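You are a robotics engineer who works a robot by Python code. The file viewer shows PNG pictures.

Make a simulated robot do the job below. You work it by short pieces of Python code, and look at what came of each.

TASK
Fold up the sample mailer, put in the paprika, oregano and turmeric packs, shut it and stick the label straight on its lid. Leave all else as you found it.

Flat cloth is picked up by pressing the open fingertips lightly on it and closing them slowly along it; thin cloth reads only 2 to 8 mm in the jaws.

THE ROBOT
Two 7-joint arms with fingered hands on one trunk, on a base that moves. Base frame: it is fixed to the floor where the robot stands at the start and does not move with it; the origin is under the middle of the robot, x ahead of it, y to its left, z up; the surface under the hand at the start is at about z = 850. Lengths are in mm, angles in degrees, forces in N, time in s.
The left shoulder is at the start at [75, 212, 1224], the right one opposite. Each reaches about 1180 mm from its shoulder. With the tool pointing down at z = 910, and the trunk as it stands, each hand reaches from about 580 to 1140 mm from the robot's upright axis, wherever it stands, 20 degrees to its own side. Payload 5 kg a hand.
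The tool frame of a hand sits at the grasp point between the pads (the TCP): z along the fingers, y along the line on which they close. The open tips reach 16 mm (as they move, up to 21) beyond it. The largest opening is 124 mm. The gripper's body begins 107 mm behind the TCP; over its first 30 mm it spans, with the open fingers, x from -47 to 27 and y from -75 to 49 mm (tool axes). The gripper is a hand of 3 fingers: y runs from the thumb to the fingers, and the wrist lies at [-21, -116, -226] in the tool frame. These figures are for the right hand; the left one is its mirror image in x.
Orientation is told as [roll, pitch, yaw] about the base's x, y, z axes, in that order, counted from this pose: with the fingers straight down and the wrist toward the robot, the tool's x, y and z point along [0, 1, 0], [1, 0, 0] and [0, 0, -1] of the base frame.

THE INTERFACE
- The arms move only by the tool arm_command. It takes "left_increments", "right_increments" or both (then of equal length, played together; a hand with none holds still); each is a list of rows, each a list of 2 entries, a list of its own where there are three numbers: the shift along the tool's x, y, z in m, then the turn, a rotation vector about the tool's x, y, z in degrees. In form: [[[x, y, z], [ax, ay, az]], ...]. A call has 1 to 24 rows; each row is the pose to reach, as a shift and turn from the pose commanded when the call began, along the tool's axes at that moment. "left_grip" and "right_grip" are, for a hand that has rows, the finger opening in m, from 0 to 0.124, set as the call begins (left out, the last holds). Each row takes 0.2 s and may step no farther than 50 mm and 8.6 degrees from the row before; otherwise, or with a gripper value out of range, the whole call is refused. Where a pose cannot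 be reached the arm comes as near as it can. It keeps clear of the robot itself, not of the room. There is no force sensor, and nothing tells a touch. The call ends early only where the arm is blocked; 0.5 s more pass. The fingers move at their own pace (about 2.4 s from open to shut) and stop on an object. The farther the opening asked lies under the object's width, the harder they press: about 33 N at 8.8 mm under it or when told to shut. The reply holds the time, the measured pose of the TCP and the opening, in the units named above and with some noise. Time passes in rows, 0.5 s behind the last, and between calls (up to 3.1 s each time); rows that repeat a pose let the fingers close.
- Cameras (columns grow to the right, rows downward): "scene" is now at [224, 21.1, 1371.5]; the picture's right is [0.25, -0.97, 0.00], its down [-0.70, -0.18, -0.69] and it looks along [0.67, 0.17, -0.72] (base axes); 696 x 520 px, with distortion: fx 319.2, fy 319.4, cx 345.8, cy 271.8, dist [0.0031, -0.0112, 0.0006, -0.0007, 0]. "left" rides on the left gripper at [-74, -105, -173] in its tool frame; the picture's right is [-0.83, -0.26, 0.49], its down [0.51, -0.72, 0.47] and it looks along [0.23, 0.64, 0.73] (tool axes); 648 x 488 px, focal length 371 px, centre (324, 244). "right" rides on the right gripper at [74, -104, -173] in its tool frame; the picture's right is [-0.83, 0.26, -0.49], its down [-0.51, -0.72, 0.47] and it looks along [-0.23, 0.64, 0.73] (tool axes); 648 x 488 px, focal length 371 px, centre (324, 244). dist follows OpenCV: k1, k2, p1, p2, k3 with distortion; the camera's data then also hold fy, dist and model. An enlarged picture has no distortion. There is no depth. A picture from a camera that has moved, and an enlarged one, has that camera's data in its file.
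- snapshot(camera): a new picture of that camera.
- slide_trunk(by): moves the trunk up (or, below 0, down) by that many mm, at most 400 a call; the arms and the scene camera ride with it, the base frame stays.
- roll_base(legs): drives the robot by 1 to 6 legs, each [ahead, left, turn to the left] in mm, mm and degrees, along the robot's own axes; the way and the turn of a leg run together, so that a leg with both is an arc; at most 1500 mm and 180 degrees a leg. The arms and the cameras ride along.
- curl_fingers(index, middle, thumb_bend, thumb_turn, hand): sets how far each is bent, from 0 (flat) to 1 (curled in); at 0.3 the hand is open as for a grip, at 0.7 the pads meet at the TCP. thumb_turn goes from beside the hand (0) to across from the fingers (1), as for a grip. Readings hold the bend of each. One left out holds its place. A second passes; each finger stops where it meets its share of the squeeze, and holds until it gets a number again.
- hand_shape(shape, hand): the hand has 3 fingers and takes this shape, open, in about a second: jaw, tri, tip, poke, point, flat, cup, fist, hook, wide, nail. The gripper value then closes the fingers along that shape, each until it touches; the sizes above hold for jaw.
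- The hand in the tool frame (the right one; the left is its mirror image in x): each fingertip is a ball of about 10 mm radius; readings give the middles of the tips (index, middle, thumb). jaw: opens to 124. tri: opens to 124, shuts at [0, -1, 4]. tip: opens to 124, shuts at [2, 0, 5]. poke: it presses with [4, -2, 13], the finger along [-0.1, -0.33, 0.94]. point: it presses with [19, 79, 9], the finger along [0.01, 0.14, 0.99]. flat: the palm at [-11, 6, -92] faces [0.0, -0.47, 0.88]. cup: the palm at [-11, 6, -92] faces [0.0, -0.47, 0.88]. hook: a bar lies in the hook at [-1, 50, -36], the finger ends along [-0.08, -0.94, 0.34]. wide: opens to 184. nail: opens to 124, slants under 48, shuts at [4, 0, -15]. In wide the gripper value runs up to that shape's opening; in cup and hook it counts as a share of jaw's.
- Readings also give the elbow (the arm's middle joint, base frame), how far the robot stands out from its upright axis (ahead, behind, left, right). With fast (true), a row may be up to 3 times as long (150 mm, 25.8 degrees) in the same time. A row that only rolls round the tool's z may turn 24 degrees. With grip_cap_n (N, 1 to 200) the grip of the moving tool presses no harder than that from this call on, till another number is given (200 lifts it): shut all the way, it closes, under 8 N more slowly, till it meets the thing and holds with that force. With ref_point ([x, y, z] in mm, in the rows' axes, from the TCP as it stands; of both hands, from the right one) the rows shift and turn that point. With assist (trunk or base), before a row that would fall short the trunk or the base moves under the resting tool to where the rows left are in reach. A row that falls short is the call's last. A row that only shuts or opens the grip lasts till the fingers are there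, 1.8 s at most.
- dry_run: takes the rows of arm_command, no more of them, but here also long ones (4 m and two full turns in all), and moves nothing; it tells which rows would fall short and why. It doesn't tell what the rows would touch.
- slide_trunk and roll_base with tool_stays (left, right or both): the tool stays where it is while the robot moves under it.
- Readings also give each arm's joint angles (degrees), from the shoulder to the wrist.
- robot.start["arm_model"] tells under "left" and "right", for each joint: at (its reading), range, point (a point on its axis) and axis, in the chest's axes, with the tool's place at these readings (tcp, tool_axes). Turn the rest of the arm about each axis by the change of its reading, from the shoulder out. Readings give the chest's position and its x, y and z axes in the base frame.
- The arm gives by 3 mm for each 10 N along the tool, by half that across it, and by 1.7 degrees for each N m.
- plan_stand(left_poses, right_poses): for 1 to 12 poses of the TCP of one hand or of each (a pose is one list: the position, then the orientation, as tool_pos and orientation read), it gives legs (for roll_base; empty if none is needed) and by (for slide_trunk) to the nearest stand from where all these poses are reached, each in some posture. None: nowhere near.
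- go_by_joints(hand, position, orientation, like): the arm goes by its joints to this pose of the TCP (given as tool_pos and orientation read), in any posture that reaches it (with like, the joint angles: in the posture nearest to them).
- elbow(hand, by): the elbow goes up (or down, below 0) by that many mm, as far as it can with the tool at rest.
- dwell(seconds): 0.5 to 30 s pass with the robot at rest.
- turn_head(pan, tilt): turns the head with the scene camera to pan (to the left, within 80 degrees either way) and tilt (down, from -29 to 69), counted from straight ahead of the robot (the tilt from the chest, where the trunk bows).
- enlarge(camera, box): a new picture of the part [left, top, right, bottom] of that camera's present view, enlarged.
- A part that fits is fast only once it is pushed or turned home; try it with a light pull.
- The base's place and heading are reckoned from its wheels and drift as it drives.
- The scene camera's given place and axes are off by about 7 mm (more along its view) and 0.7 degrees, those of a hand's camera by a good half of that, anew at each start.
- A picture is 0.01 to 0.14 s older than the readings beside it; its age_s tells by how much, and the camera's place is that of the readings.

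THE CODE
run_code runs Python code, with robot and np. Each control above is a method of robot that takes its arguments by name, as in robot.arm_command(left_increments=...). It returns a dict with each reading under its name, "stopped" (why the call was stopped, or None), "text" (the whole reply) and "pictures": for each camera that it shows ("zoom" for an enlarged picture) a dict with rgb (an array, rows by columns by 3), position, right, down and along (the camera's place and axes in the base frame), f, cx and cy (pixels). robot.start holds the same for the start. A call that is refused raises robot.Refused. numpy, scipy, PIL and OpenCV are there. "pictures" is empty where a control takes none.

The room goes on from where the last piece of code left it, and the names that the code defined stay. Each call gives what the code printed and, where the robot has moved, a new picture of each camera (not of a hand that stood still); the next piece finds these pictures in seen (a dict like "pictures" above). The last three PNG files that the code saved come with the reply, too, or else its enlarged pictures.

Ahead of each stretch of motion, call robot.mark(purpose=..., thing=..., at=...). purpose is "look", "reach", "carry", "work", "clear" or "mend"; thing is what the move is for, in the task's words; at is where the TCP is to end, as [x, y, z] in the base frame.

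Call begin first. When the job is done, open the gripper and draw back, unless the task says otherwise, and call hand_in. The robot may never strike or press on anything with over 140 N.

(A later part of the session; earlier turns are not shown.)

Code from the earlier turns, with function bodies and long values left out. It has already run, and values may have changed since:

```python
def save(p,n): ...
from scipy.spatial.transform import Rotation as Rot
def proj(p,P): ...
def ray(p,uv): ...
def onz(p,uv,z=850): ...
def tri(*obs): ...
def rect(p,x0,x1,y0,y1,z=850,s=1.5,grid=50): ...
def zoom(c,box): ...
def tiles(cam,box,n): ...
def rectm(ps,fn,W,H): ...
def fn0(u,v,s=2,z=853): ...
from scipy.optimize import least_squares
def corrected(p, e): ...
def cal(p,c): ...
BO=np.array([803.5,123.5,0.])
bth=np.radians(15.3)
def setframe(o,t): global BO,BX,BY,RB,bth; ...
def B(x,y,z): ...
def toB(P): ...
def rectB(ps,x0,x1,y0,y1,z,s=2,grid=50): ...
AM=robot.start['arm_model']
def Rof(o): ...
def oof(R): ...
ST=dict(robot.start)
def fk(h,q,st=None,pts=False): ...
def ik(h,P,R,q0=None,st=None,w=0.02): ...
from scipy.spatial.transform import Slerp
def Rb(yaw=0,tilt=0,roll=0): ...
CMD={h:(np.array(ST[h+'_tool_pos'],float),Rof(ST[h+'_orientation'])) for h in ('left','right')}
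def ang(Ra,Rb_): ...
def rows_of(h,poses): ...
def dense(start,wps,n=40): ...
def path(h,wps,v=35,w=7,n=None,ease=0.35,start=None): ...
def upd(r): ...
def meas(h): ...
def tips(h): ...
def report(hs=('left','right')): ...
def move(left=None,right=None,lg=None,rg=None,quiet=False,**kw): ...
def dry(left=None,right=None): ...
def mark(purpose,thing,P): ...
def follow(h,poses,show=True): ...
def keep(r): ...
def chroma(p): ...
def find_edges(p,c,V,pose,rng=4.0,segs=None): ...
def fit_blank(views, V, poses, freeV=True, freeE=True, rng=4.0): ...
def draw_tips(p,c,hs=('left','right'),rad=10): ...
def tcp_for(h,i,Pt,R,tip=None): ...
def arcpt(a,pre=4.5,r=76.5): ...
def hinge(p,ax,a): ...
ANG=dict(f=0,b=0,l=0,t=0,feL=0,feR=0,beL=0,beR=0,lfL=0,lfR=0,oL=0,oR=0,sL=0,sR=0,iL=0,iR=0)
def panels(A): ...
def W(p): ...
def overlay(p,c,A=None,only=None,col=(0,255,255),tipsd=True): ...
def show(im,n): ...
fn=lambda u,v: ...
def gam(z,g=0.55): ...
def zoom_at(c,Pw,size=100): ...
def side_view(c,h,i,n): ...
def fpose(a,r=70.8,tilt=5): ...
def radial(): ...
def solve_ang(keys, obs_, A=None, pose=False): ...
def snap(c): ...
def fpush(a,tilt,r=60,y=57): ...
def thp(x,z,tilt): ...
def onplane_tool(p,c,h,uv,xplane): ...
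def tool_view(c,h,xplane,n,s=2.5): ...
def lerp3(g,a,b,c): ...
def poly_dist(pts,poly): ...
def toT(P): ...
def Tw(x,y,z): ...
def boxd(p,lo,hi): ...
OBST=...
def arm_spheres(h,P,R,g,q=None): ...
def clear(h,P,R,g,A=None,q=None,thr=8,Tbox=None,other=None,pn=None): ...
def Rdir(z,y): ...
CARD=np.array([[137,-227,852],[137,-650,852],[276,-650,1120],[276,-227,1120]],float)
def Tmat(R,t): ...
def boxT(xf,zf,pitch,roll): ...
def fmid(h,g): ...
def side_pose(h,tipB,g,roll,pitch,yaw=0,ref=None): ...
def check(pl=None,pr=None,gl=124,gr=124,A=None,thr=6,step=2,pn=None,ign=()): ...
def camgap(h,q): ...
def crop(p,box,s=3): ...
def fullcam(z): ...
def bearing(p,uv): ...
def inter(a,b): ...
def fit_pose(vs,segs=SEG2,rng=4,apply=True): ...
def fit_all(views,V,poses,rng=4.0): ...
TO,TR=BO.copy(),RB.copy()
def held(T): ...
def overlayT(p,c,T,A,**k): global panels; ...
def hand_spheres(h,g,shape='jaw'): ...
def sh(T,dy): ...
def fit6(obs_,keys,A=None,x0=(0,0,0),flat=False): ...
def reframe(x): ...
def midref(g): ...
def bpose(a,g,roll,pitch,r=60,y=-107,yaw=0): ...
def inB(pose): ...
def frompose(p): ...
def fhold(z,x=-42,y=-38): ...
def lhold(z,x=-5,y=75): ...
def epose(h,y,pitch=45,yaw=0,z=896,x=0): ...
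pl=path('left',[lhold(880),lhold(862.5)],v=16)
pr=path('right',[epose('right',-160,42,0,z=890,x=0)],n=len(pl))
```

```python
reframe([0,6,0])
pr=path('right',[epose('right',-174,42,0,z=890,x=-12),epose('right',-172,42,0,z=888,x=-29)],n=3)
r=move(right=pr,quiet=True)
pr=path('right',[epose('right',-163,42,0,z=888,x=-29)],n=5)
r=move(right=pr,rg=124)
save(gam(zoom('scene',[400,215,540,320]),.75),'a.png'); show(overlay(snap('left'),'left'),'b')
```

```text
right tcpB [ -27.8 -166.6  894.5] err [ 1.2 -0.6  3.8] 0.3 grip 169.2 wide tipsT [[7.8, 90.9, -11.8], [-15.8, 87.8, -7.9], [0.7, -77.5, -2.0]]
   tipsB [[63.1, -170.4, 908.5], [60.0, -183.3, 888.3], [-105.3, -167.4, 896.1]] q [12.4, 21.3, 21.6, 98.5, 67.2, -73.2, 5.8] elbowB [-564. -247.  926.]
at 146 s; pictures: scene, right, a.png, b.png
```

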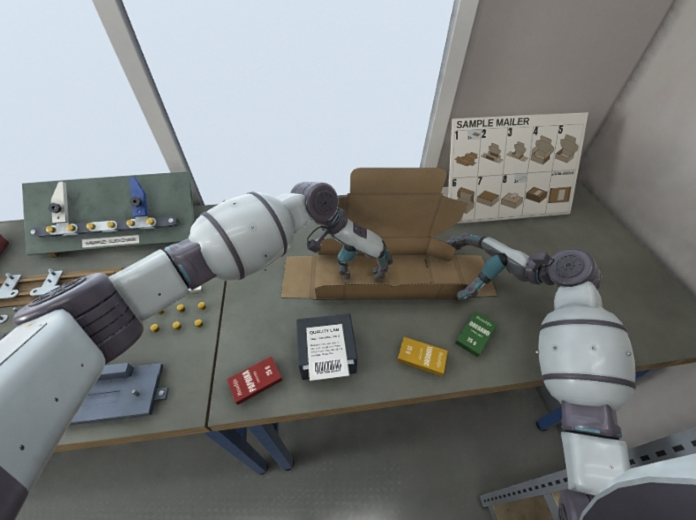

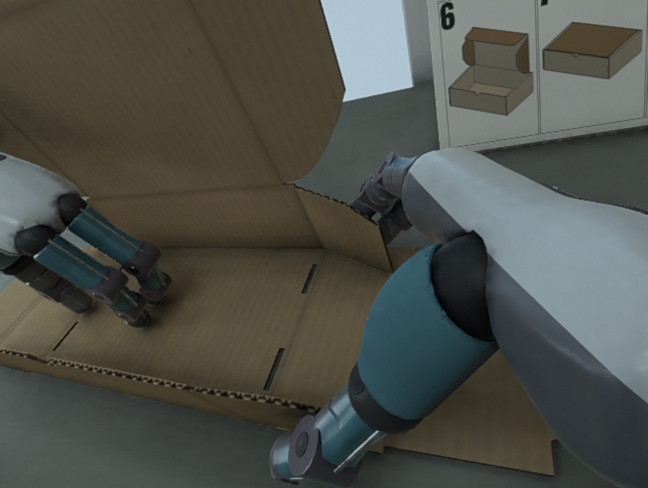

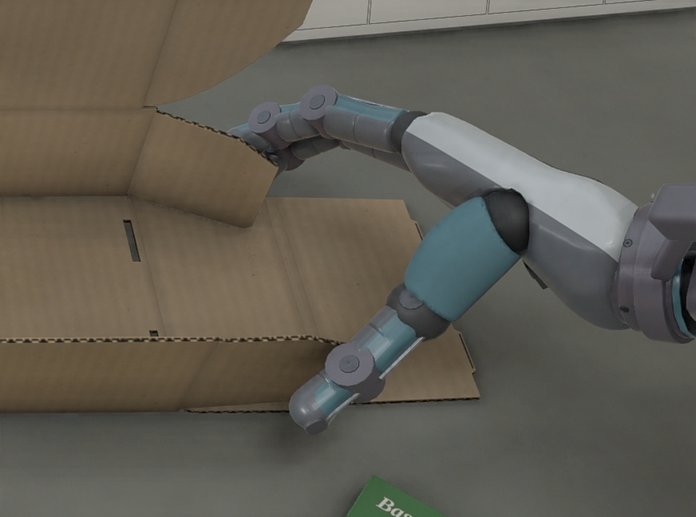

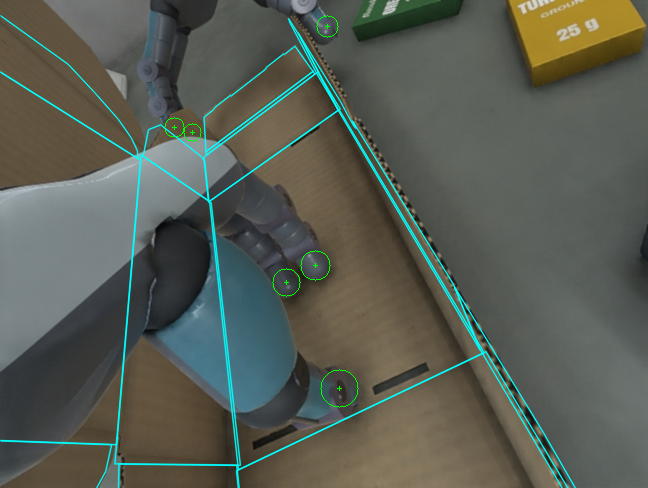

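```python
pr=path('right',[epose('right',-160,42,0,z=886,x=-12),epose('right',-156,42,0,z=886,x=0)],n=10)
r=move(right=pr,rg=50); report(('left',))
save(gam(zoom('scene',[400,215,540,320]),.75),'a.png'); show(overlay(snap('left'),'left'),'b')
```

```text
right tcpB [   1.2 -157.8  893.9] err [1.2 1.2 5.2] 0.3 grip 52.5 wide tipsT [[8.5, 40.2, 4.9], [-14.9, 35.3, 3.8], [1.2, -27.2, 1.8]]
   tipsB [[41.4, -148.6, 897.1], [36.5, -165.0, 880.4], [-26.0, -155.5, 893.5]] q [15.7, 21.5, 19.6, 95.2, 66.2, -72.4, 5.7] elbowB [-538. -245.  928.]
left tcpB [ -4.7  70.1 869.9] err [0.3 1.1 7.4] 1.2 grip 60.8 jaw tipsT [[-8.2, 41.4, 4.6], [15.1, 40.1, 4.7], [-0.1, -40.7, 4.3]]
   tipsB [[-13.2, 28.8, 865.0], [10.1, 29.9, 864.9], [-4.5, 110.8, 865.9]] q [67.6, 17.3, -73.0, 77.7, 84.3, -62.1, -47.0] elbowB [-288.  503. 1121.]
at 150 s; pictures: scene, right, a.png, b.png
```

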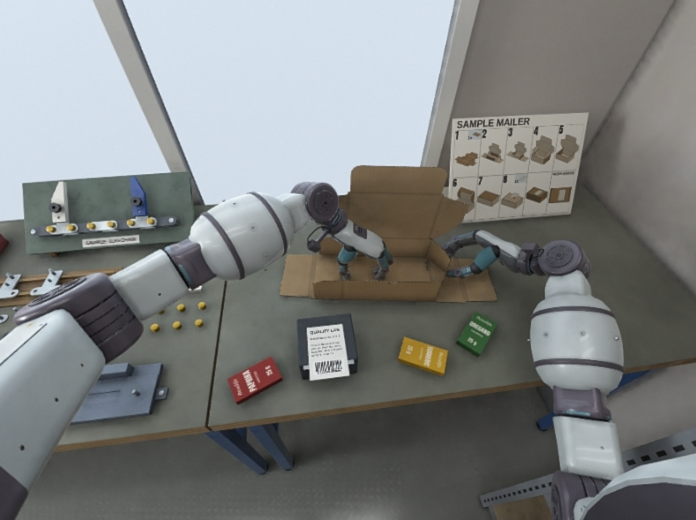

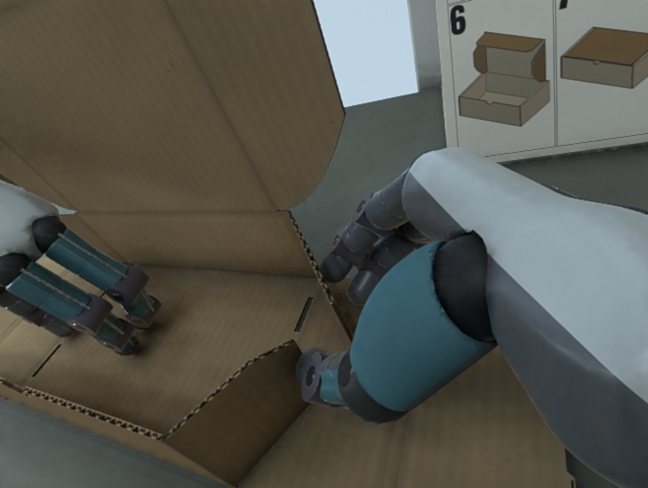

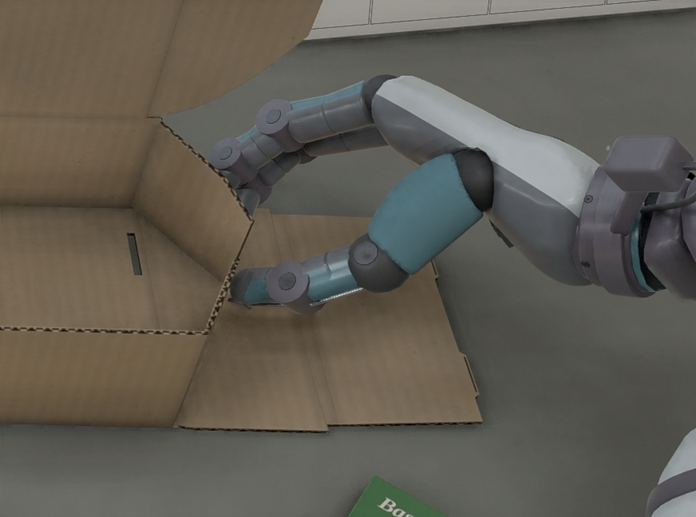

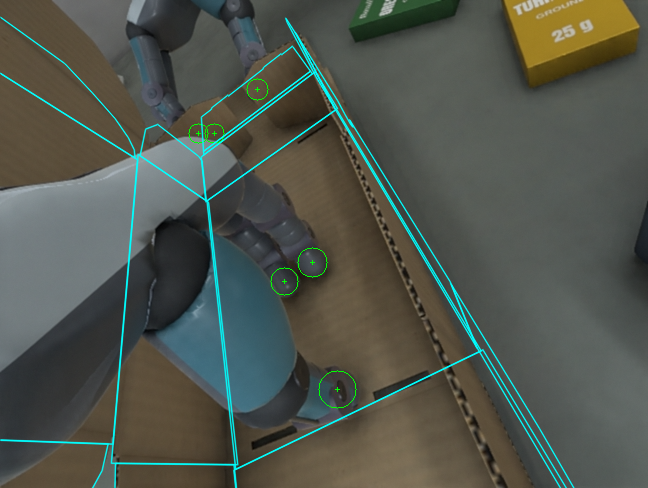

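```python
zs=zoom('scene',[400,215,540,320]); zs2=zoom('scene',[265,215,405,320]); zl=snap('left'); zr=snap('right'); save(gam(zs2,.75),'a.png')
o=[(zs,'scene',*k) for k in (('oR',1,(328,432)),('iR',1,(482,422)),('iR',10,(424,214)),('f',0,(178,428)),('b',0,(134,208)),('b',1,(161,117)),('f',1,(208,333)),('beR',3,(253,221)))]
o+=[(zr,'right',*k) for k in (('f',1,(163,437)),('b',1,(288,210)),('feR',3,(294,340)))]
o+=[(seen['scene'],'scene','iL',1,(279,294))]
T,A,x=fit6(o,['b','f','beR','feR'],dict(ANG,b=95,f=95,beR=55,feR=55),(0,0,0),flat=True)
show(overlayT(zs2,'scene',T,A),'b'); show(overlayT(zr,'right',T,A),'c')
```

```text
{'x': -1.7, 'y': 1.3, 'yaw': -3.7, 'z': -0.0, 'roll': -0.0, 'pitch': 0.0, 'b': 92.3, 'f': 90.3, 'beR': 51.9, 'feR': 64.0} res [2.0, 1.0, 12.0, 6.0, 2.0, 2.0, 1.0, 1.0, 2.0, 3.0, 1.0, 2.0]
at 150 s; pictures: a.png, b.png, c.png
```

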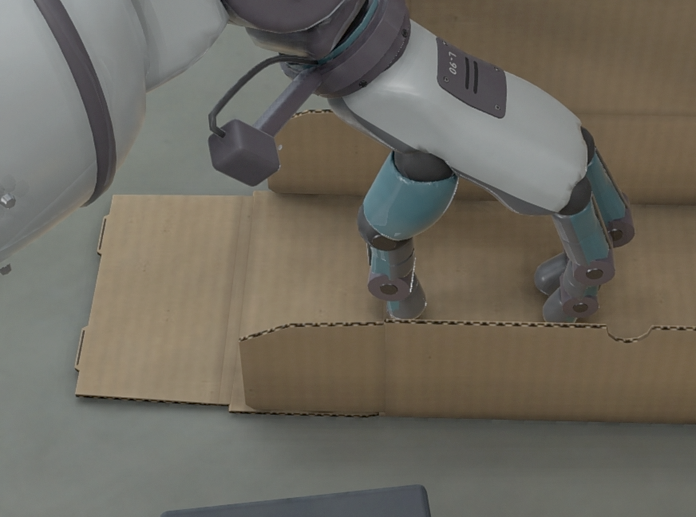

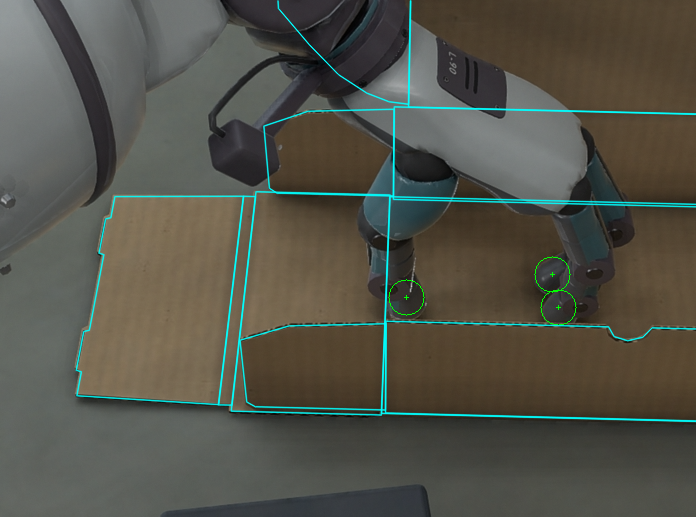

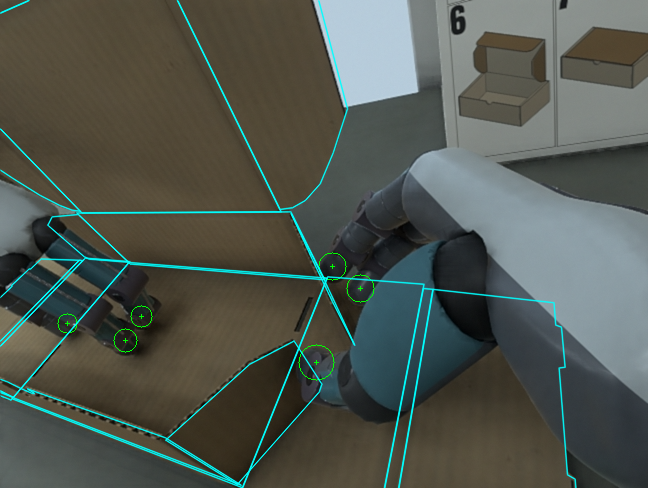

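```python
reframe(x); report(('right',))
pr=path('right',[epose('right',-140,44,1,z=890,x=-3),epose('right',-92,46,4,z=892,x=-6)],v=9)
check(None,pr,gr=52,thr=12,A=lambda t:dict(ANG,feR=60+72*t,beR=55+77*t),ign=('/table','/base','/iR','/oR','/sR'))
mark('work','sample mailer ears',pr[-1][0])
r=move(right=pr); report(('left',))
zs=zoom('scene',[360,200,530,320]); zr=snap('right'); zl=snap('left'); A=dict(ANG,feR=131,beR=131)
show(overlay(gam(zs,.75),'scene',A),'a'); show(overlay(gam(zr,.75),'right',A),'b')
```

```text
right tcpB [  13.  -158.6  893.9] err [1.1 1.3 5.2] 0.3 grip 52.5 wide tipsT [[8.5, 40.2, 4.9], [-14.9, 35.3, 3.8], [1.2, -27.2, 1.8]]
   tipsB [[52.6, -146.9, 897.1], [48.7, -163.6, 880.4], [-14.3, -158.1, 893.5]] q [15.7, 21.5, 19.6, 95.2, 66.2, -72.4, 5.7] elbowB [-520. -281.  928.]
n 10 {'R:thumb_tip/feR': (-9.0, 8), 'R:index_tip/beR': (-8.0, 0), 'R:middle_tip/beR': (6.0, 0), 'R:index/beR': (1.0, 6), 'R:thumb/feR': (2.0, 9)}
   right [12.0, 15.0, 16.0, 107.0, 50.0, -69.0, 18.0] elbow [-556. -235.  909.]
right tcpB [ -6.3 -95.2 900.2] err [-0.1 -0.4  5.3] 0.4 grip 49.4 wide tipsT [[8.0, 35.8, 5.3], [-14.9, 34.4, 5.7], [-1.3, -34.0, 3.3]]
   tipsB [[30.1, -88.3, 902.0], [27.6, -104.3, 885.7], [-40.1, -91.4, 896.9]] q [11.9, 15.4, 16.1, 107.1, 50.2, -68.7, 18.4] elbowB [-556. -238.  910.]
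left tcpB [ -8.7  66.4 869.2] err [-1.  -0.9  6.7] 1.3 grip 59.6 jaw tipsT [[-8.0, 40.1, 5.0], [16.3, 39.3, 4.9], [-0.1, -40.7, 4.3]]
   tipsB [[-14.3, 25.9, 864.1], [9.9, 28.1, 864.1], [-11.2, 107.0, 865.0]] q [67.5, 17.3, -73.0, 77.7, 84.2, -61.8, -46.8] elbowB [-318.  484. 1120.]
at 152 s; pictures: scene, right, a.png, b.png
```

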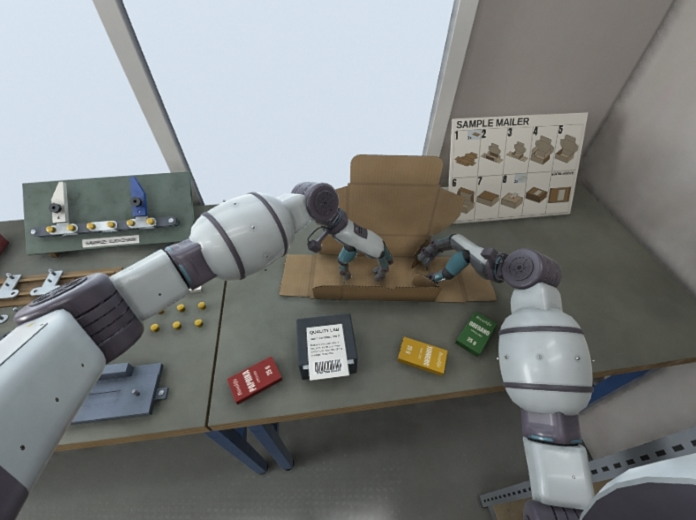

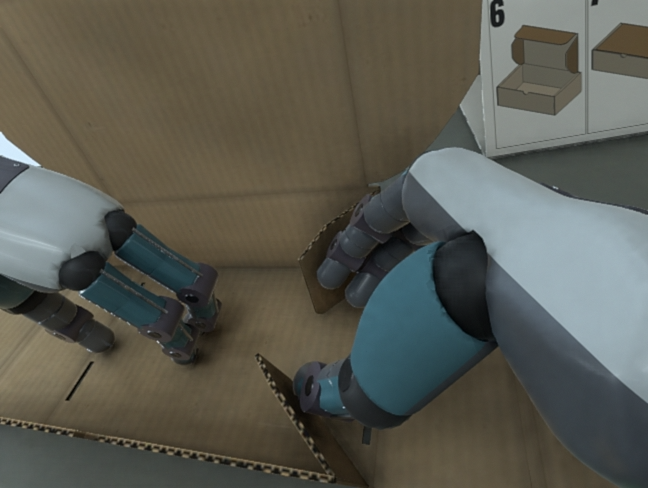

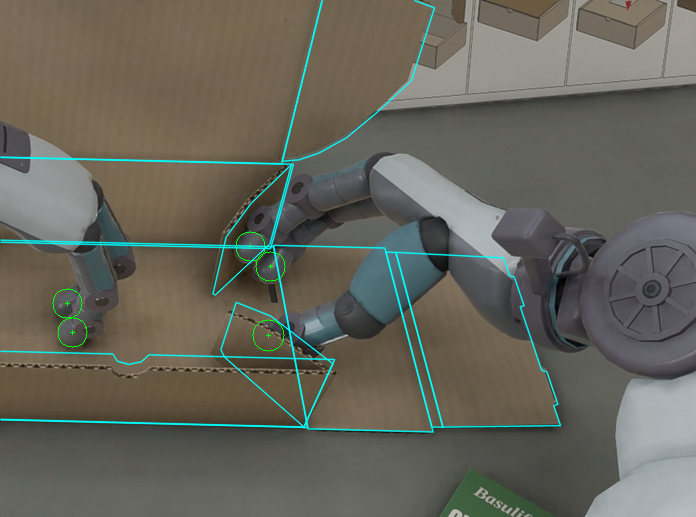

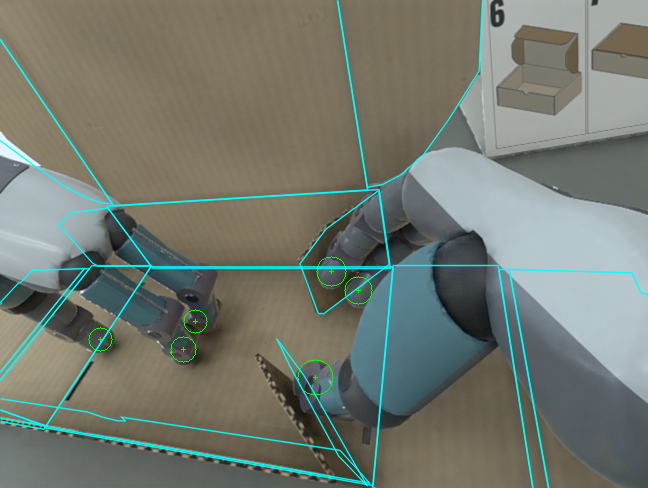

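```python
o=[(zs,'scene',*k) for k in (('oR',1,(432,431)),('iR',1,(560,426)),('f',0,(305,427)),('f',1,(334,373)),('b',1,(291,164)),('beR',3,(222,236)),('beR',4,(213,292)),('feR',3,(228,311)))]
o+=[(zr,'right',*k) for k in (('f',1,(333,474)),('feR',3,(257,354)),('beR',3,(299,260)),('beR',4,(316,309)),('b',2,(113,202)))]
T,A,x=fit6(o,['b','f','beR','feR'],dict(ANG,b=85,f=78,beR=131,feR=131),(0,0,0),flat=True)
```

```text
{'x': 2.0, 'y': 0.1, 'yaw': -0.7, 'z': 0.0, 'roll': -0.0, 'pitch': 0.0, 'b': 86.3, 'f': 79.3, 'beR': 132.2, 'feR': 137.3} res [1.0, 1.0, 4.0, 1.0, 3.0, 3.0, 3.0, 2.0, 1.0, 0.0, 0.0, 2.0, 4.0]
at 152 s; pictures: none, as the robot has not moved
```

```python
reframe(x); ANG.update(b=86,f=85,beR=88,feR=91)
TT_={'left':np.array([-2.1,-37.3,-11.2]),'right':np.array([2.1,-37.3,-11.2])}
def Rw(h,tilt): return Rb(90 if h=='right' else -90,tilt)
def sgn(h): return -1 if h=='right' else 1
def wpt(h,s,z,x=0): return B(x,sgn(h)*s,z)
def npose(h,s,z,tilt,x=0): R=Rw(h,tilt); return (wpt(h,s,z,x)-R@TT_[h],R)
pr=path('right',[epose('right',-150,46,3,z=894,x=-5),epose('right',-190,52,0,z=915,x=-3)],v=18)
pr+=path('right',[npose('right',297,900,5)],start=pr[-1],w=7)
check(None,pr,gr=60,thr=25,ign=('/table','/base','/iR','/oR','/sR','eR'))
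mark('reach','sample mailer right wing',pr[-1][0])
r=move(right=pr)
r=upd(robot.hand_shape(shape='nail',hand='right'))
zs=zoom('scene',[360,200,530,320]); show(overlay(gam(zs,.75),'scene'),'a'); show(overlay(gam(snap('right'),.75),'right'),'b'); show(overlay(gam(snap('left'),.75),'left'),'c')
```

```text
n 23 {'R:thumb/f': (14.0, 0), 'R:thumb_base/f': (23.0, 0), 'R:thumb_tip/f': (15.0, 0), 'R:middle_tip/b': (25.0, 0), 'R:middle/b': (24.0, 0), 'R:forearm/rack': (-39.0, 22), 'R:upper/rack': (10.0, 22)}
   right [30.0, 40.0, 1.0, 80.0, 80.0, -98.0, -79.0] elbow [-414. -392. 1034.]
STOPPED stopped in row 17 (right hand): the arm was blocked; the commanded pose is now the measured one
clock: 156.8
left_tool_pos: [741.4, 184.8, 868.2]
left_orientation: [0.0, 0.2, -79.7]
left_grip_width: 59.3
left_shape: jaw
left_bend: [0.52, 0.51, 0.51, 1.0]
left_fingertips: [[-9.1, 38.0, 5.2], [15.6, 39.7, 4.6], [-0.1, -40.7, 4.3]]
left_joint angles: [67.5, 17.4, -72.7, 78.0, 84.1, -61.6, -46.6]
left_elbow: [385.5, 566.1, 1122.1]
right_tool_pos: [781.0, -102.4, 902.4]
right_orientation: [19.0, -11.4, 53.9]
right_grip_width: 49.9
right_shape: wide
right_bend: [0.53, 0.54, 0.54, 1.0]
right_fingertips: [[8.2, 35.8, 4.8], [-14.9, 34.4, 5.7], [0.0, -35.7, 3.2]]
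right_joint angles: [22.0, 33.3, 13.3, 87.9, 77.4, -85.6, -40.5]
right_elbow: [333.3, -289.8, 982.2]
right joints allow a turn about the tool's z of: [120.0, -140.0]
trunk travel left (down, up): [-548.0, 15.0]
robot x, y, heading: [70.3, 137.5, 15.9]
stands out: [754.0, 260.0, 411.0, 681.0]
chest position: [73.6, 135.6, 1369.2]
chest axes: [[0.9448, 0.2727, -0.1817], [-0.2771, 0.9608, 0.0013], [0.175, 0.0491, 0.9834]]
head pan, tilt: [-8.0, 50.0]
stopped in row 17 (right hand): the arm was blocked; the commanded pose is now the measured one
right tcpB [   1.  -225.4  902.4] err [-1.1 33.4 10.3] 43.9 grip 49.9 wide tipsT [[8.2, 35.8, 4.8], [-14.9, 34.4, 5.7], [0.0, -35.7, 3.2]]
   tipsB [[17.9, -192.9, 907.6], [34.1, -207.1, 899.2], [-22.8, -250.3, 892.4]] q [22.0, 33.3, 13.3, 87.9, 77.4, -85.6, -40.5] elbowB [-464. -365.  982.]
at 158 s; pictures: scene, right, a.png, b.png, c.png
```

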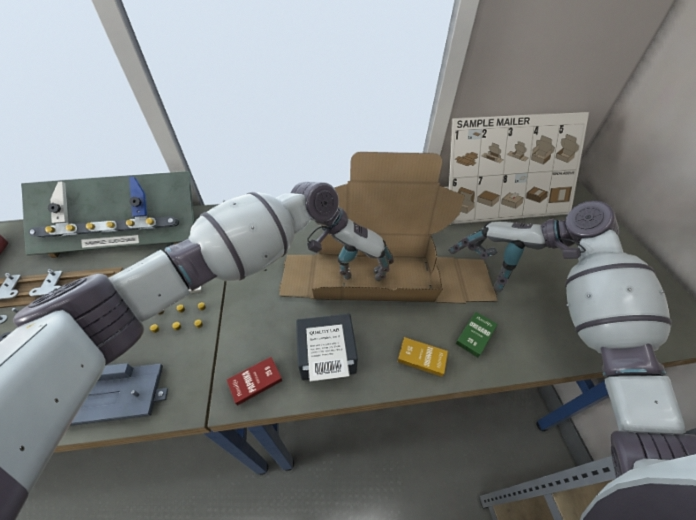

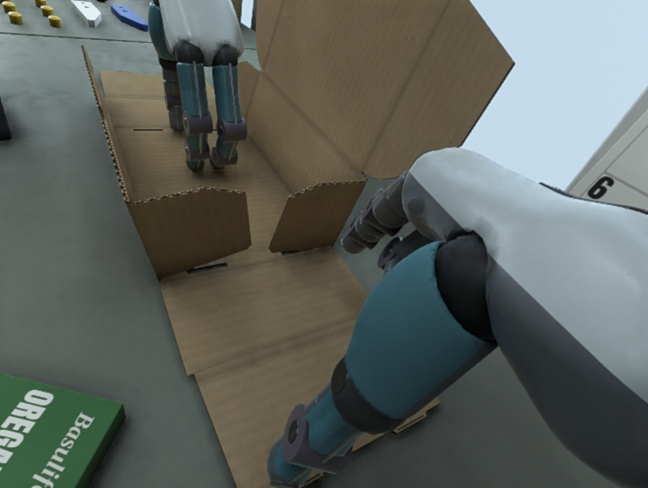

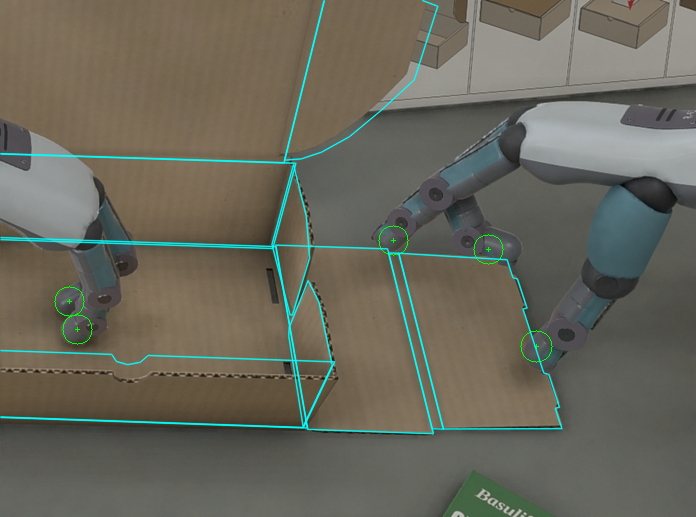

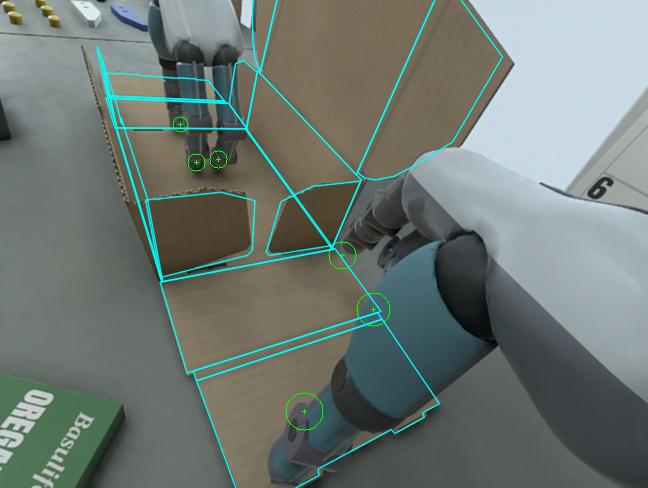

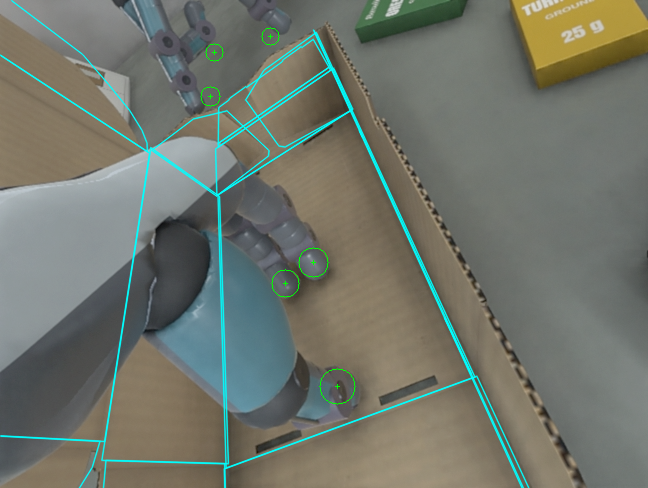

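```python
for h in CMD: CMD[h]=meas(h)
def ik_elbow(h,P,R,Et,q0=None,we=0.02):
    q0=np.array(ST[h+'_joint angles'] if q0 is None else q0,float); rg=np.array(AM[h]['range'])
    def f(q):
        p,r,J=fk(h,q,pts=True); return np.concatenate([p-P,np.degrees(Rot.from_matrix(r@R.T).as_rotvec())*3,(J[3][0]-Et)*we])
    s=least_squares(f,np.clip(q0,rg[:,0]+1.1,rg[:,1]-1.1),bounds=(rg[:,0]+1,rg[:,1]-1)); return s.x,np.linalg.norm(s.fun[:6])
def armclear(h,P,R,q,g=60):
    c=clear(h,P,R,g,q=q,thr=200); return {k:v for k,v in c.items() if k.split('/')[0] in('forearm','upper') and k.split('/')[1] in OBST and v<70}
print('now',armclear('right',*CMD['right'],ST['right_joint angles']))
for yaw in (90,75):
    R_=Rb(yaw,5); P_=wpt('right',297,862)-R_@TT_['right']
    for ey in (-100,-180,-250,-320):
        q,e=ik_elbow('right',P_,R_,Tw(-450,ey,950)); print(yaw,q.round(0),round(e,1),toT(fk('right',q,pts=True)[2][3][0]).round(0),armclear('right',P_,R_,q),camgap('right',q))
```

```text
now {'forearm/rack': -10.0, 'upper/rack': 37.0}
90 [  34.   21.   23.   77.   53. -114.  -91.] 0.1 [-468. -189.  973.] {} (107, 24)
90 [  34.   21.   23.   77.   53. -114.  -91.] 0.0 [-468. -189.  973.] {} (107, 24)
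90 [  32.   26.   17.   77.   61. -109.  -88.] 0.0 [-486. -223.  981.] {'forearm/rack': 56.0} (107, 23)
90 [  30.   33.    8.   77.   71. -102.  -84.] 0.0 [-506. -271. 1002.] {'forearm/rack': 5.0, 'upper/rack': 48.0} (105, 30)
75 [  37.   11.   37.   82.   37. -114.  -88.] 0.0 [-443. -115.  960.] {'forearm/table': 66.0} (108, 20)
75 [  33.   17.   29.   82.   48. -108.  -82.] 0.0 [-476. -163.  958.] {} (108, 18)
75 [  29.   25.   20.   82.   59. -101.  -76.] 0.0 [-506. -216.  968.] {'forearm/rack': 58.0} (106, 29)
75 [ 26.  32.  11.  82.  69. -94. -72.] 0.0 [-530. -268.  990.] {'forearm/rack': 5.0, 'upper/rack': 50.0} (100, 44)
at 158 s; pictures: none, as the robot has not moved
```

```python
def guard(h,poses,verbose=True):
    q=np.array(ST[h+'_joint angles'],float); worst={}; 
    for i,(P_,R_) in enumerate(poses):
        q,e,er=ik(h,P_,R_,q)
        if max(e,er)>1.5: worst['IK']=-max(e,er)
        if i%2==0 or i==len(poses)-1:
            n,c,r=arm_spheres(h,P_,R_,60,q); m=np.isin(n,['forearm','upper','wrist','cam']); ct=toT(c[m])
            for k,(lo,hi) in OBST.items(): worst[k]=min(worst.get(k,1e9),float((boxd(ct,lo,hi)-r[m]).min()))
            worst['card']=min(worst.get('card',1e9),float((poly_dist(ct,CARD)-r[m]).min()))
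    bad={k:round(v) for k,v in worst.items() if v<(35 if k=='rack' else 10)}
    if verbose: print(h,'guard',{k:round(v) for k,v in worst.items() if v<60},'q_end',q.round(0).tolist())
    return bad
_move=move
def move(left=None,right=None,force=False,**k):
    for h,p in (('left',left),('right',right)):
        if p:
            bad=guard(h,p)
            if bad and not force: raise RuntimeError(f'guard {h}: {bad}')
    r=_move(left,right,**k)
    if r['stopped']:
        for h,p in (('left',left),('right',right)):
            if p: CMD[h]=meas(h)
        raise RuntimeError('stopped')
    return r
mark('mend','room for the right elbow, away from the rack',CMD['right'][0])
r=upd(robot.elbow(hand='right',by=-40)); report(('right',)); print(toT(ST['right_elbow']).round(0))
for yaw in (90,78):
    R_=Rb(yaw,5); guard('right',path('right',[(wpt('right',297,875)-R_@TT_['right'],R_)]))
```

```text
right tcpB [-3.000e-01 -2.230e+02  9.029e+02] err [-1.1  0.4 -0.8] 0.4 grip 110.8 nail tipsT [[-0.2, 70.7, 3.3], [-12.9, -4.1, -57.2], [-0.6, -73.1, 1.8]]
   tipsB [[46.0, -170.6, 913.8], [13.2, -254.0, 951.0], [-48.2, -275.8, 886.6]] q [26.1, 22.7, 23.9, 88.1, 65.7, -97.0, -44.1] elbowB [-443. -286.  951.]
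[-527. -205.  951.]
right guard {'rack': 18} q_end [31.0, 31.0, 11.0, 78.0, 69.0, -105.0, -84.0]
right guard {'rack': 23} q_end [28.0, 30.0, 14.0, 82.0, 66.0, -99.0, -75.0]
at 160 s; pictures: scene
```

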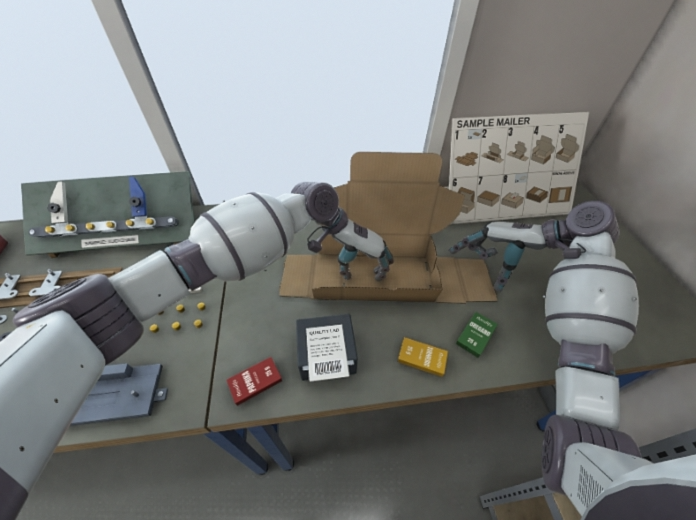

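```python
r=upd(robot.elbow(hand='right',by=-20)); report(('right',)); print(toT(ST['right_elbow']).round(0))
for yaw in (90,80):
    R_=Rb(yaw,5); guard('right',path('right',[(wpt('right',297,875)-R_@TT_['right'],R_)]))
```

```text
right tcpB [-4.000e-01 -2.234e+02  9.028e+02] err [-1.1  0.  -0.9] 0.5 grip 110.8 nail tipsT [[-0.2, 70.7, 3.3], [-12.9, -4.1, -57.2], [-0.6, -73.1, 1.8]]
   tipsB [[45.9, -171.0, 913.8], [13.1, -254.5, 950.8], [-48.3, -276.1, 886.4]] q [28.4, 18.4, 28.4, 88.0, 60.4, -101.6, -46.5] elbowB [-430. -254.  946.]
[-508. -175.  946.]
right guard {'rack': 42} q_end [32.0, 28.0, 15.0, 78.0, 64.0, -108.0, -85.0]
right guard {'rack': 48} q_end [30.0, 26.0, 18.0, 81.0, 62.0, -104.0, -78.0]
at 163 s; pictures: scene
```

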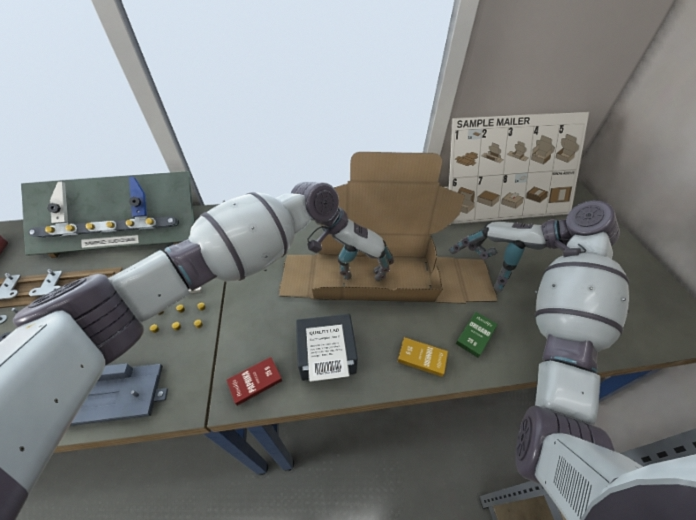

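```python
WY={'right':83,'left':-90}
def Rw(h,tilt): return Rb(WY[h],tilt)
pr=path('right',[npose('right',296,878,5)],w=6.5)
mark('reach','sample mailer right wing',pr[-1][0])
k=len(pr)//2+1
r=move(right=pr[:k],rg=54,quiet=True); print(toT(ST['right_elbow']).round(0))
r=move(right=pr[k:]); print(toT(ST['right_elbow']).round(0), armclear('right',*meas('right'),ST['right_joint angles']))
zr=snap('right'); zs=zoom('scene',[400,220,540,325]); show(overlay(gam(zs,.75),'scene'),'a'); show(overlay(gam(zr,.75),'right'),'b')
```

```text
right guard {} q_end [30.0, 24.0, 22.0, 83.0, 62.0, -104.0, -66.0]
[-514. -237.  978.]
right guard {'rack': 18} q_end [29.0, 31.0, 13.0, 81.0, 68.0, -102.0, -78.0]
Traceback (most recent call last):
  File "code90", line 8, in <module>
    r=move(right=pr[k:]); print(toT(ST['right_elbow']).round(0), armclear('right',*meas('right'),ST['right_joint angles']))
  File "code88", line 19, in move
    if bad and not force: raise RuntimeError(f'guard {h}: {bad}')
                          ^^^^^^^^^^^^^^^^^^^^^^^^^^^^^^^^^^^^^^^
RuntimeError: guard right: {'rack': 18}
at 164 s; pictures: scene, right
```

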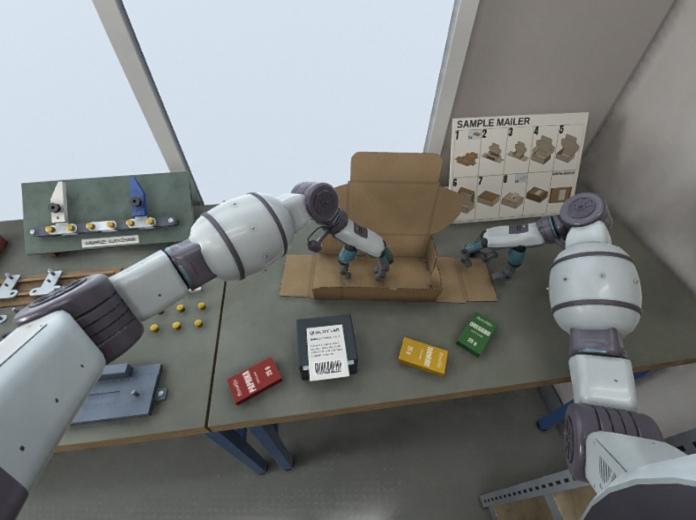

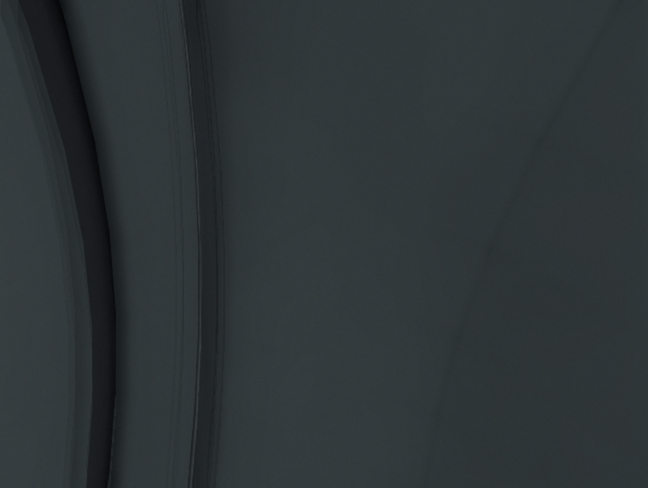

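```python
F0=(BO.copy(),bth); F1=(BO+TR@np.array([5,110,0]),bth)
gl=inB(CMD['left']); gr0=inB(CMD['right']); gr1=inB(npose('right',298,880,5))
n=11; pl=[];pr=[]; sl=Slerp([0,1],Rot.from_matrix([gr0[1],gr1[1]]))
for t in np.linspace(0,1,n+1)[1:]:
    s=0.3*t+0.7*(3*t*t-2*t**3); setframe(F0[0]+(F1[0]-F0[0])*s,F0[1])
    pl.append(frompose((gl[0]+[0,0,3.5],gl[1]))); pr.append(frompose((gr0[0]+(gr1[0]-gr0[0])*t,sl(t).as_matrix())))
pl.append(frompose((gl[0]-[0,0,1],gl[1])))
mark('mend','sample mailer',pl[-1][0])
r=move(pl,pr); print(toT(ST['right_elbow']).round(0))
zl=snap('left'); zs=zoom('scene',[210,140,470,335]); ANG.update(f=79,b=88)
show(overlay(gam(zs,.8),'scene'),'a'); show(overlay(gam(zl,.75),'left'),'b')
```

```text
left guard {} q_end [66.0, 27.0, -70.0, 82.0, 88.0, -63.0, -53.0]
right guard {'rack': 36} q_end [28.0, 25.0, 8.0, 90.0, 64.0, -99.0, -70.0]
left tcpB [ -9.6  64.5 869.3] err [-1.3  0.3  0.6] 0.1 grip 59.7 jaw tipsT [[-9.4, 40.3, 5.2], [15.7, 38.6, 5.7], [-0.1, -40.7, 4.3]]
   tipsB [[-15.9, 23.6, 864.1], [9.0, 27.2, 863.6], [-12.7, 105.1, 865.0]] q [65.9, 27.4, -69.9, 82.5, 88.4, -63.7, -52.9] elbowB [-355.  442. 1125.]
right tcpB [   5.4 -260.2  872.5] err [-1.4  0.2  0.4] 0.4 grip 53.7 nail tipsT [[1.4, 37.2, -9.9], [-12.9, -4.1, -57.2], [2.1, -38.9, -11.2]]
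   tipsB [[8.4, -224.2, 885.7], [17.4, -271.0, 929.0], [-1.4, -299.5, 880.1]] q [27.7, 25.0, 7.8, 89.9, 64.8, -99.1, -69.4] elbowB [-415. -404.  963.]
[-513. -216.  963.]
at 168 s; pictures: scene, right, left, a.png, b.png
```

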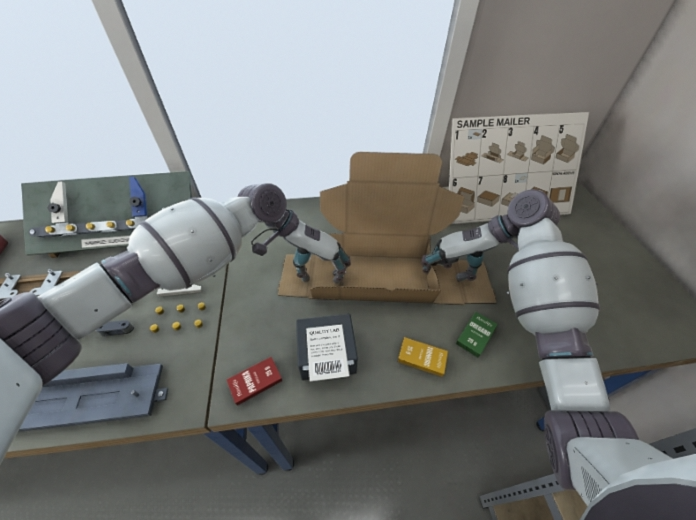

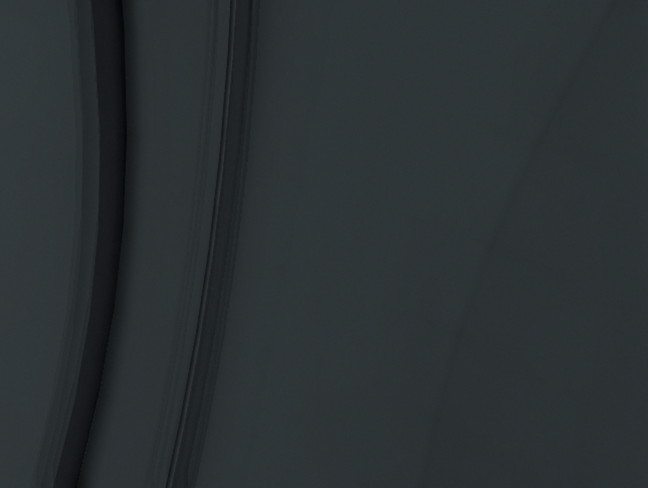

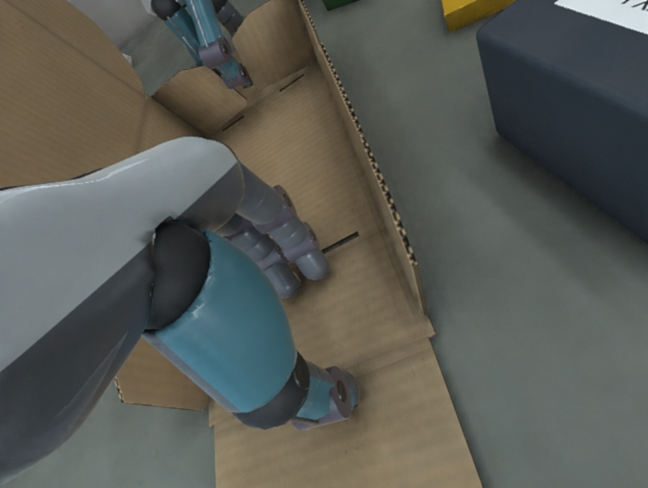

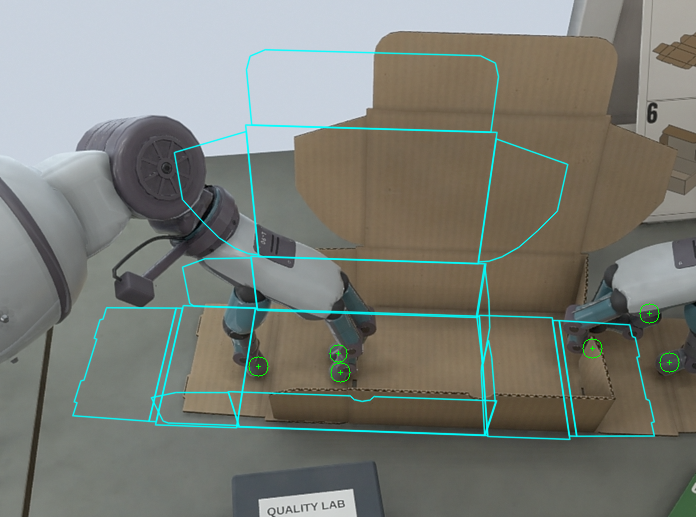

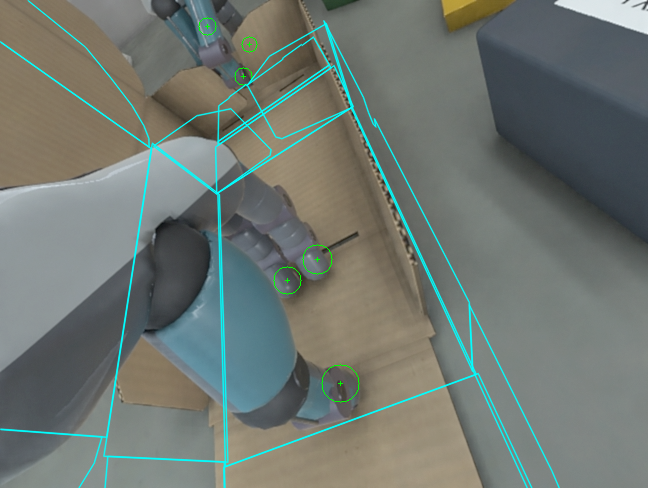

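```python
P,R=CMD['left']; d=TR@np.array([5,110,0])
pl=path('left',[(P-[0,0,5],R)],n=2)+path('left',[(P-[0,0,5]+d,R)],n=10,ease=0.7,start=(P-[0,0,5],R))
mark('mend','sample mailer',pl[-1][0])
r=move(pl)
zl=snap('left'); zs=zoom('scene',[210,140,470,335])
show(overlay(gam(zs,.8),'scene'),'a'); show(overlay(gam(zl,.75),'left'),'b')
```

```text
left guard {} q_end [64.0, 36.0, -67.0, 83.0, 94.0, -66.0, -62.0]
left tcpB [-21.3 171.7 868.2] err [ 0.1 -1.8  4.5] 0.9 grip 60.9 jaw tipsT [[-8.8, 39.9, 6.0], [16.4, 39.9, 5.3], [-0.4, -40.3, 2.4]]
   tipsB [[-27.0, 131.2, 862.9], [-1.9, 133.1, 863.6], [-24.8, 211.8, 865.1]] q [63.8, 35.7, -66.4, 83.1, 94.1, -65.8, -61.8] elbowB [-396.  497. 1137.]
at 170 s; pictures: scene, left, a.png, b.png
```

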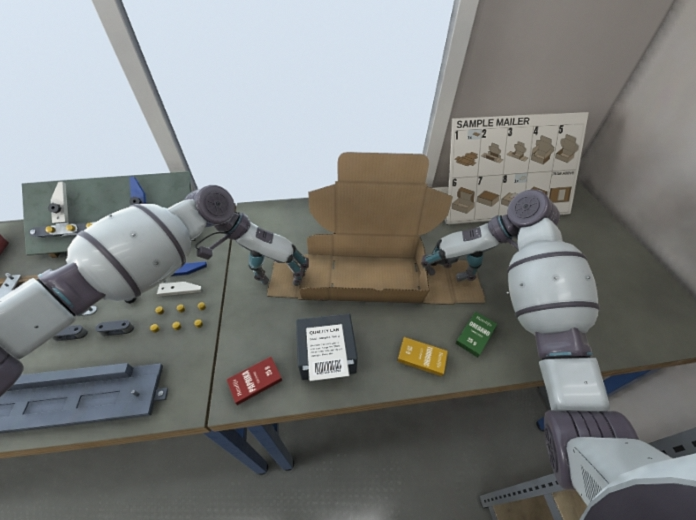

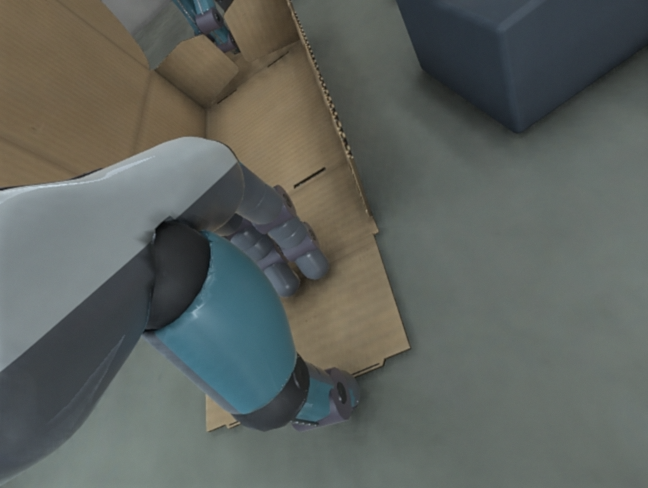

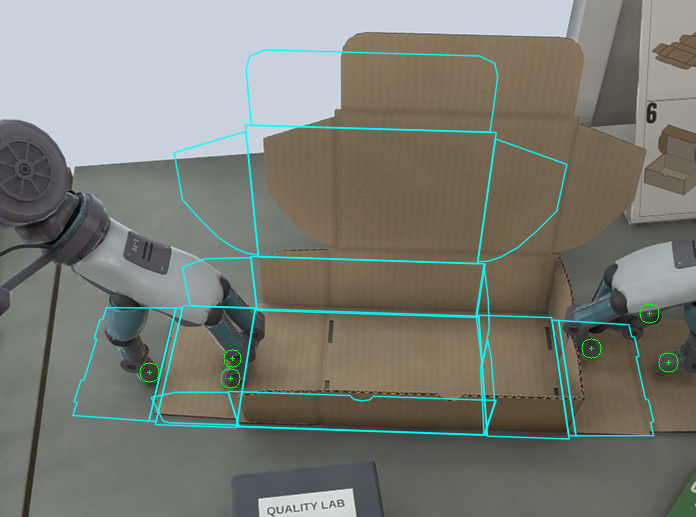

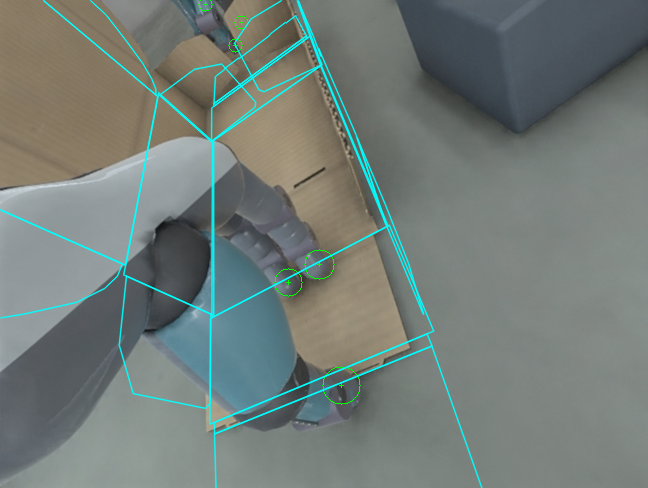

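```python
setframe(F0[0]+TR@np.array([0,30,0]),F0[1])
zs2=zoom('scene',[390,220,520,318]); save(gam(zs2,.8),'c.png')
o=[(zs,'scene',*k) for k in (('l',2,(337,109)),('l',1,(581,115)),('lfL',6,(265,140)),('lfR',6,(644,149)),('iL',1,(161,415)),('oL',1,(238,423)),('f',0,(570,431)))]
o+=[(zl,'left',*k) for k in (('iL',1,(410,348)),('iL',10,(207,431)),('oL',1,(379,231)),('b',0,(206,108)),('b',1,(152,68)))]
T,A,x=fit6(o,['b','l'],dict(ANG),(0,0,0),flat=True)
show(overlayT(gam(zs,.8),'scene',T,A),'a'); show(overlayT(gam(zs2,.8),'scene',T,A),'b')
```

```text
{'x': -0.5, 'y': 1.1, 'yaw': 0.1, 'z': 0.0, 'roll': -0.0, 'pitch': 0.0, 'b': 80.2, 'l': 0.7} res [1.0, 1.0, 3.0, 4.0, 7.0, 3.0, 4.0, 2.0, 2.0, 2.0, 4.0, 2.0]
at 170 s; pictures: c.png, a.png, b.png
```

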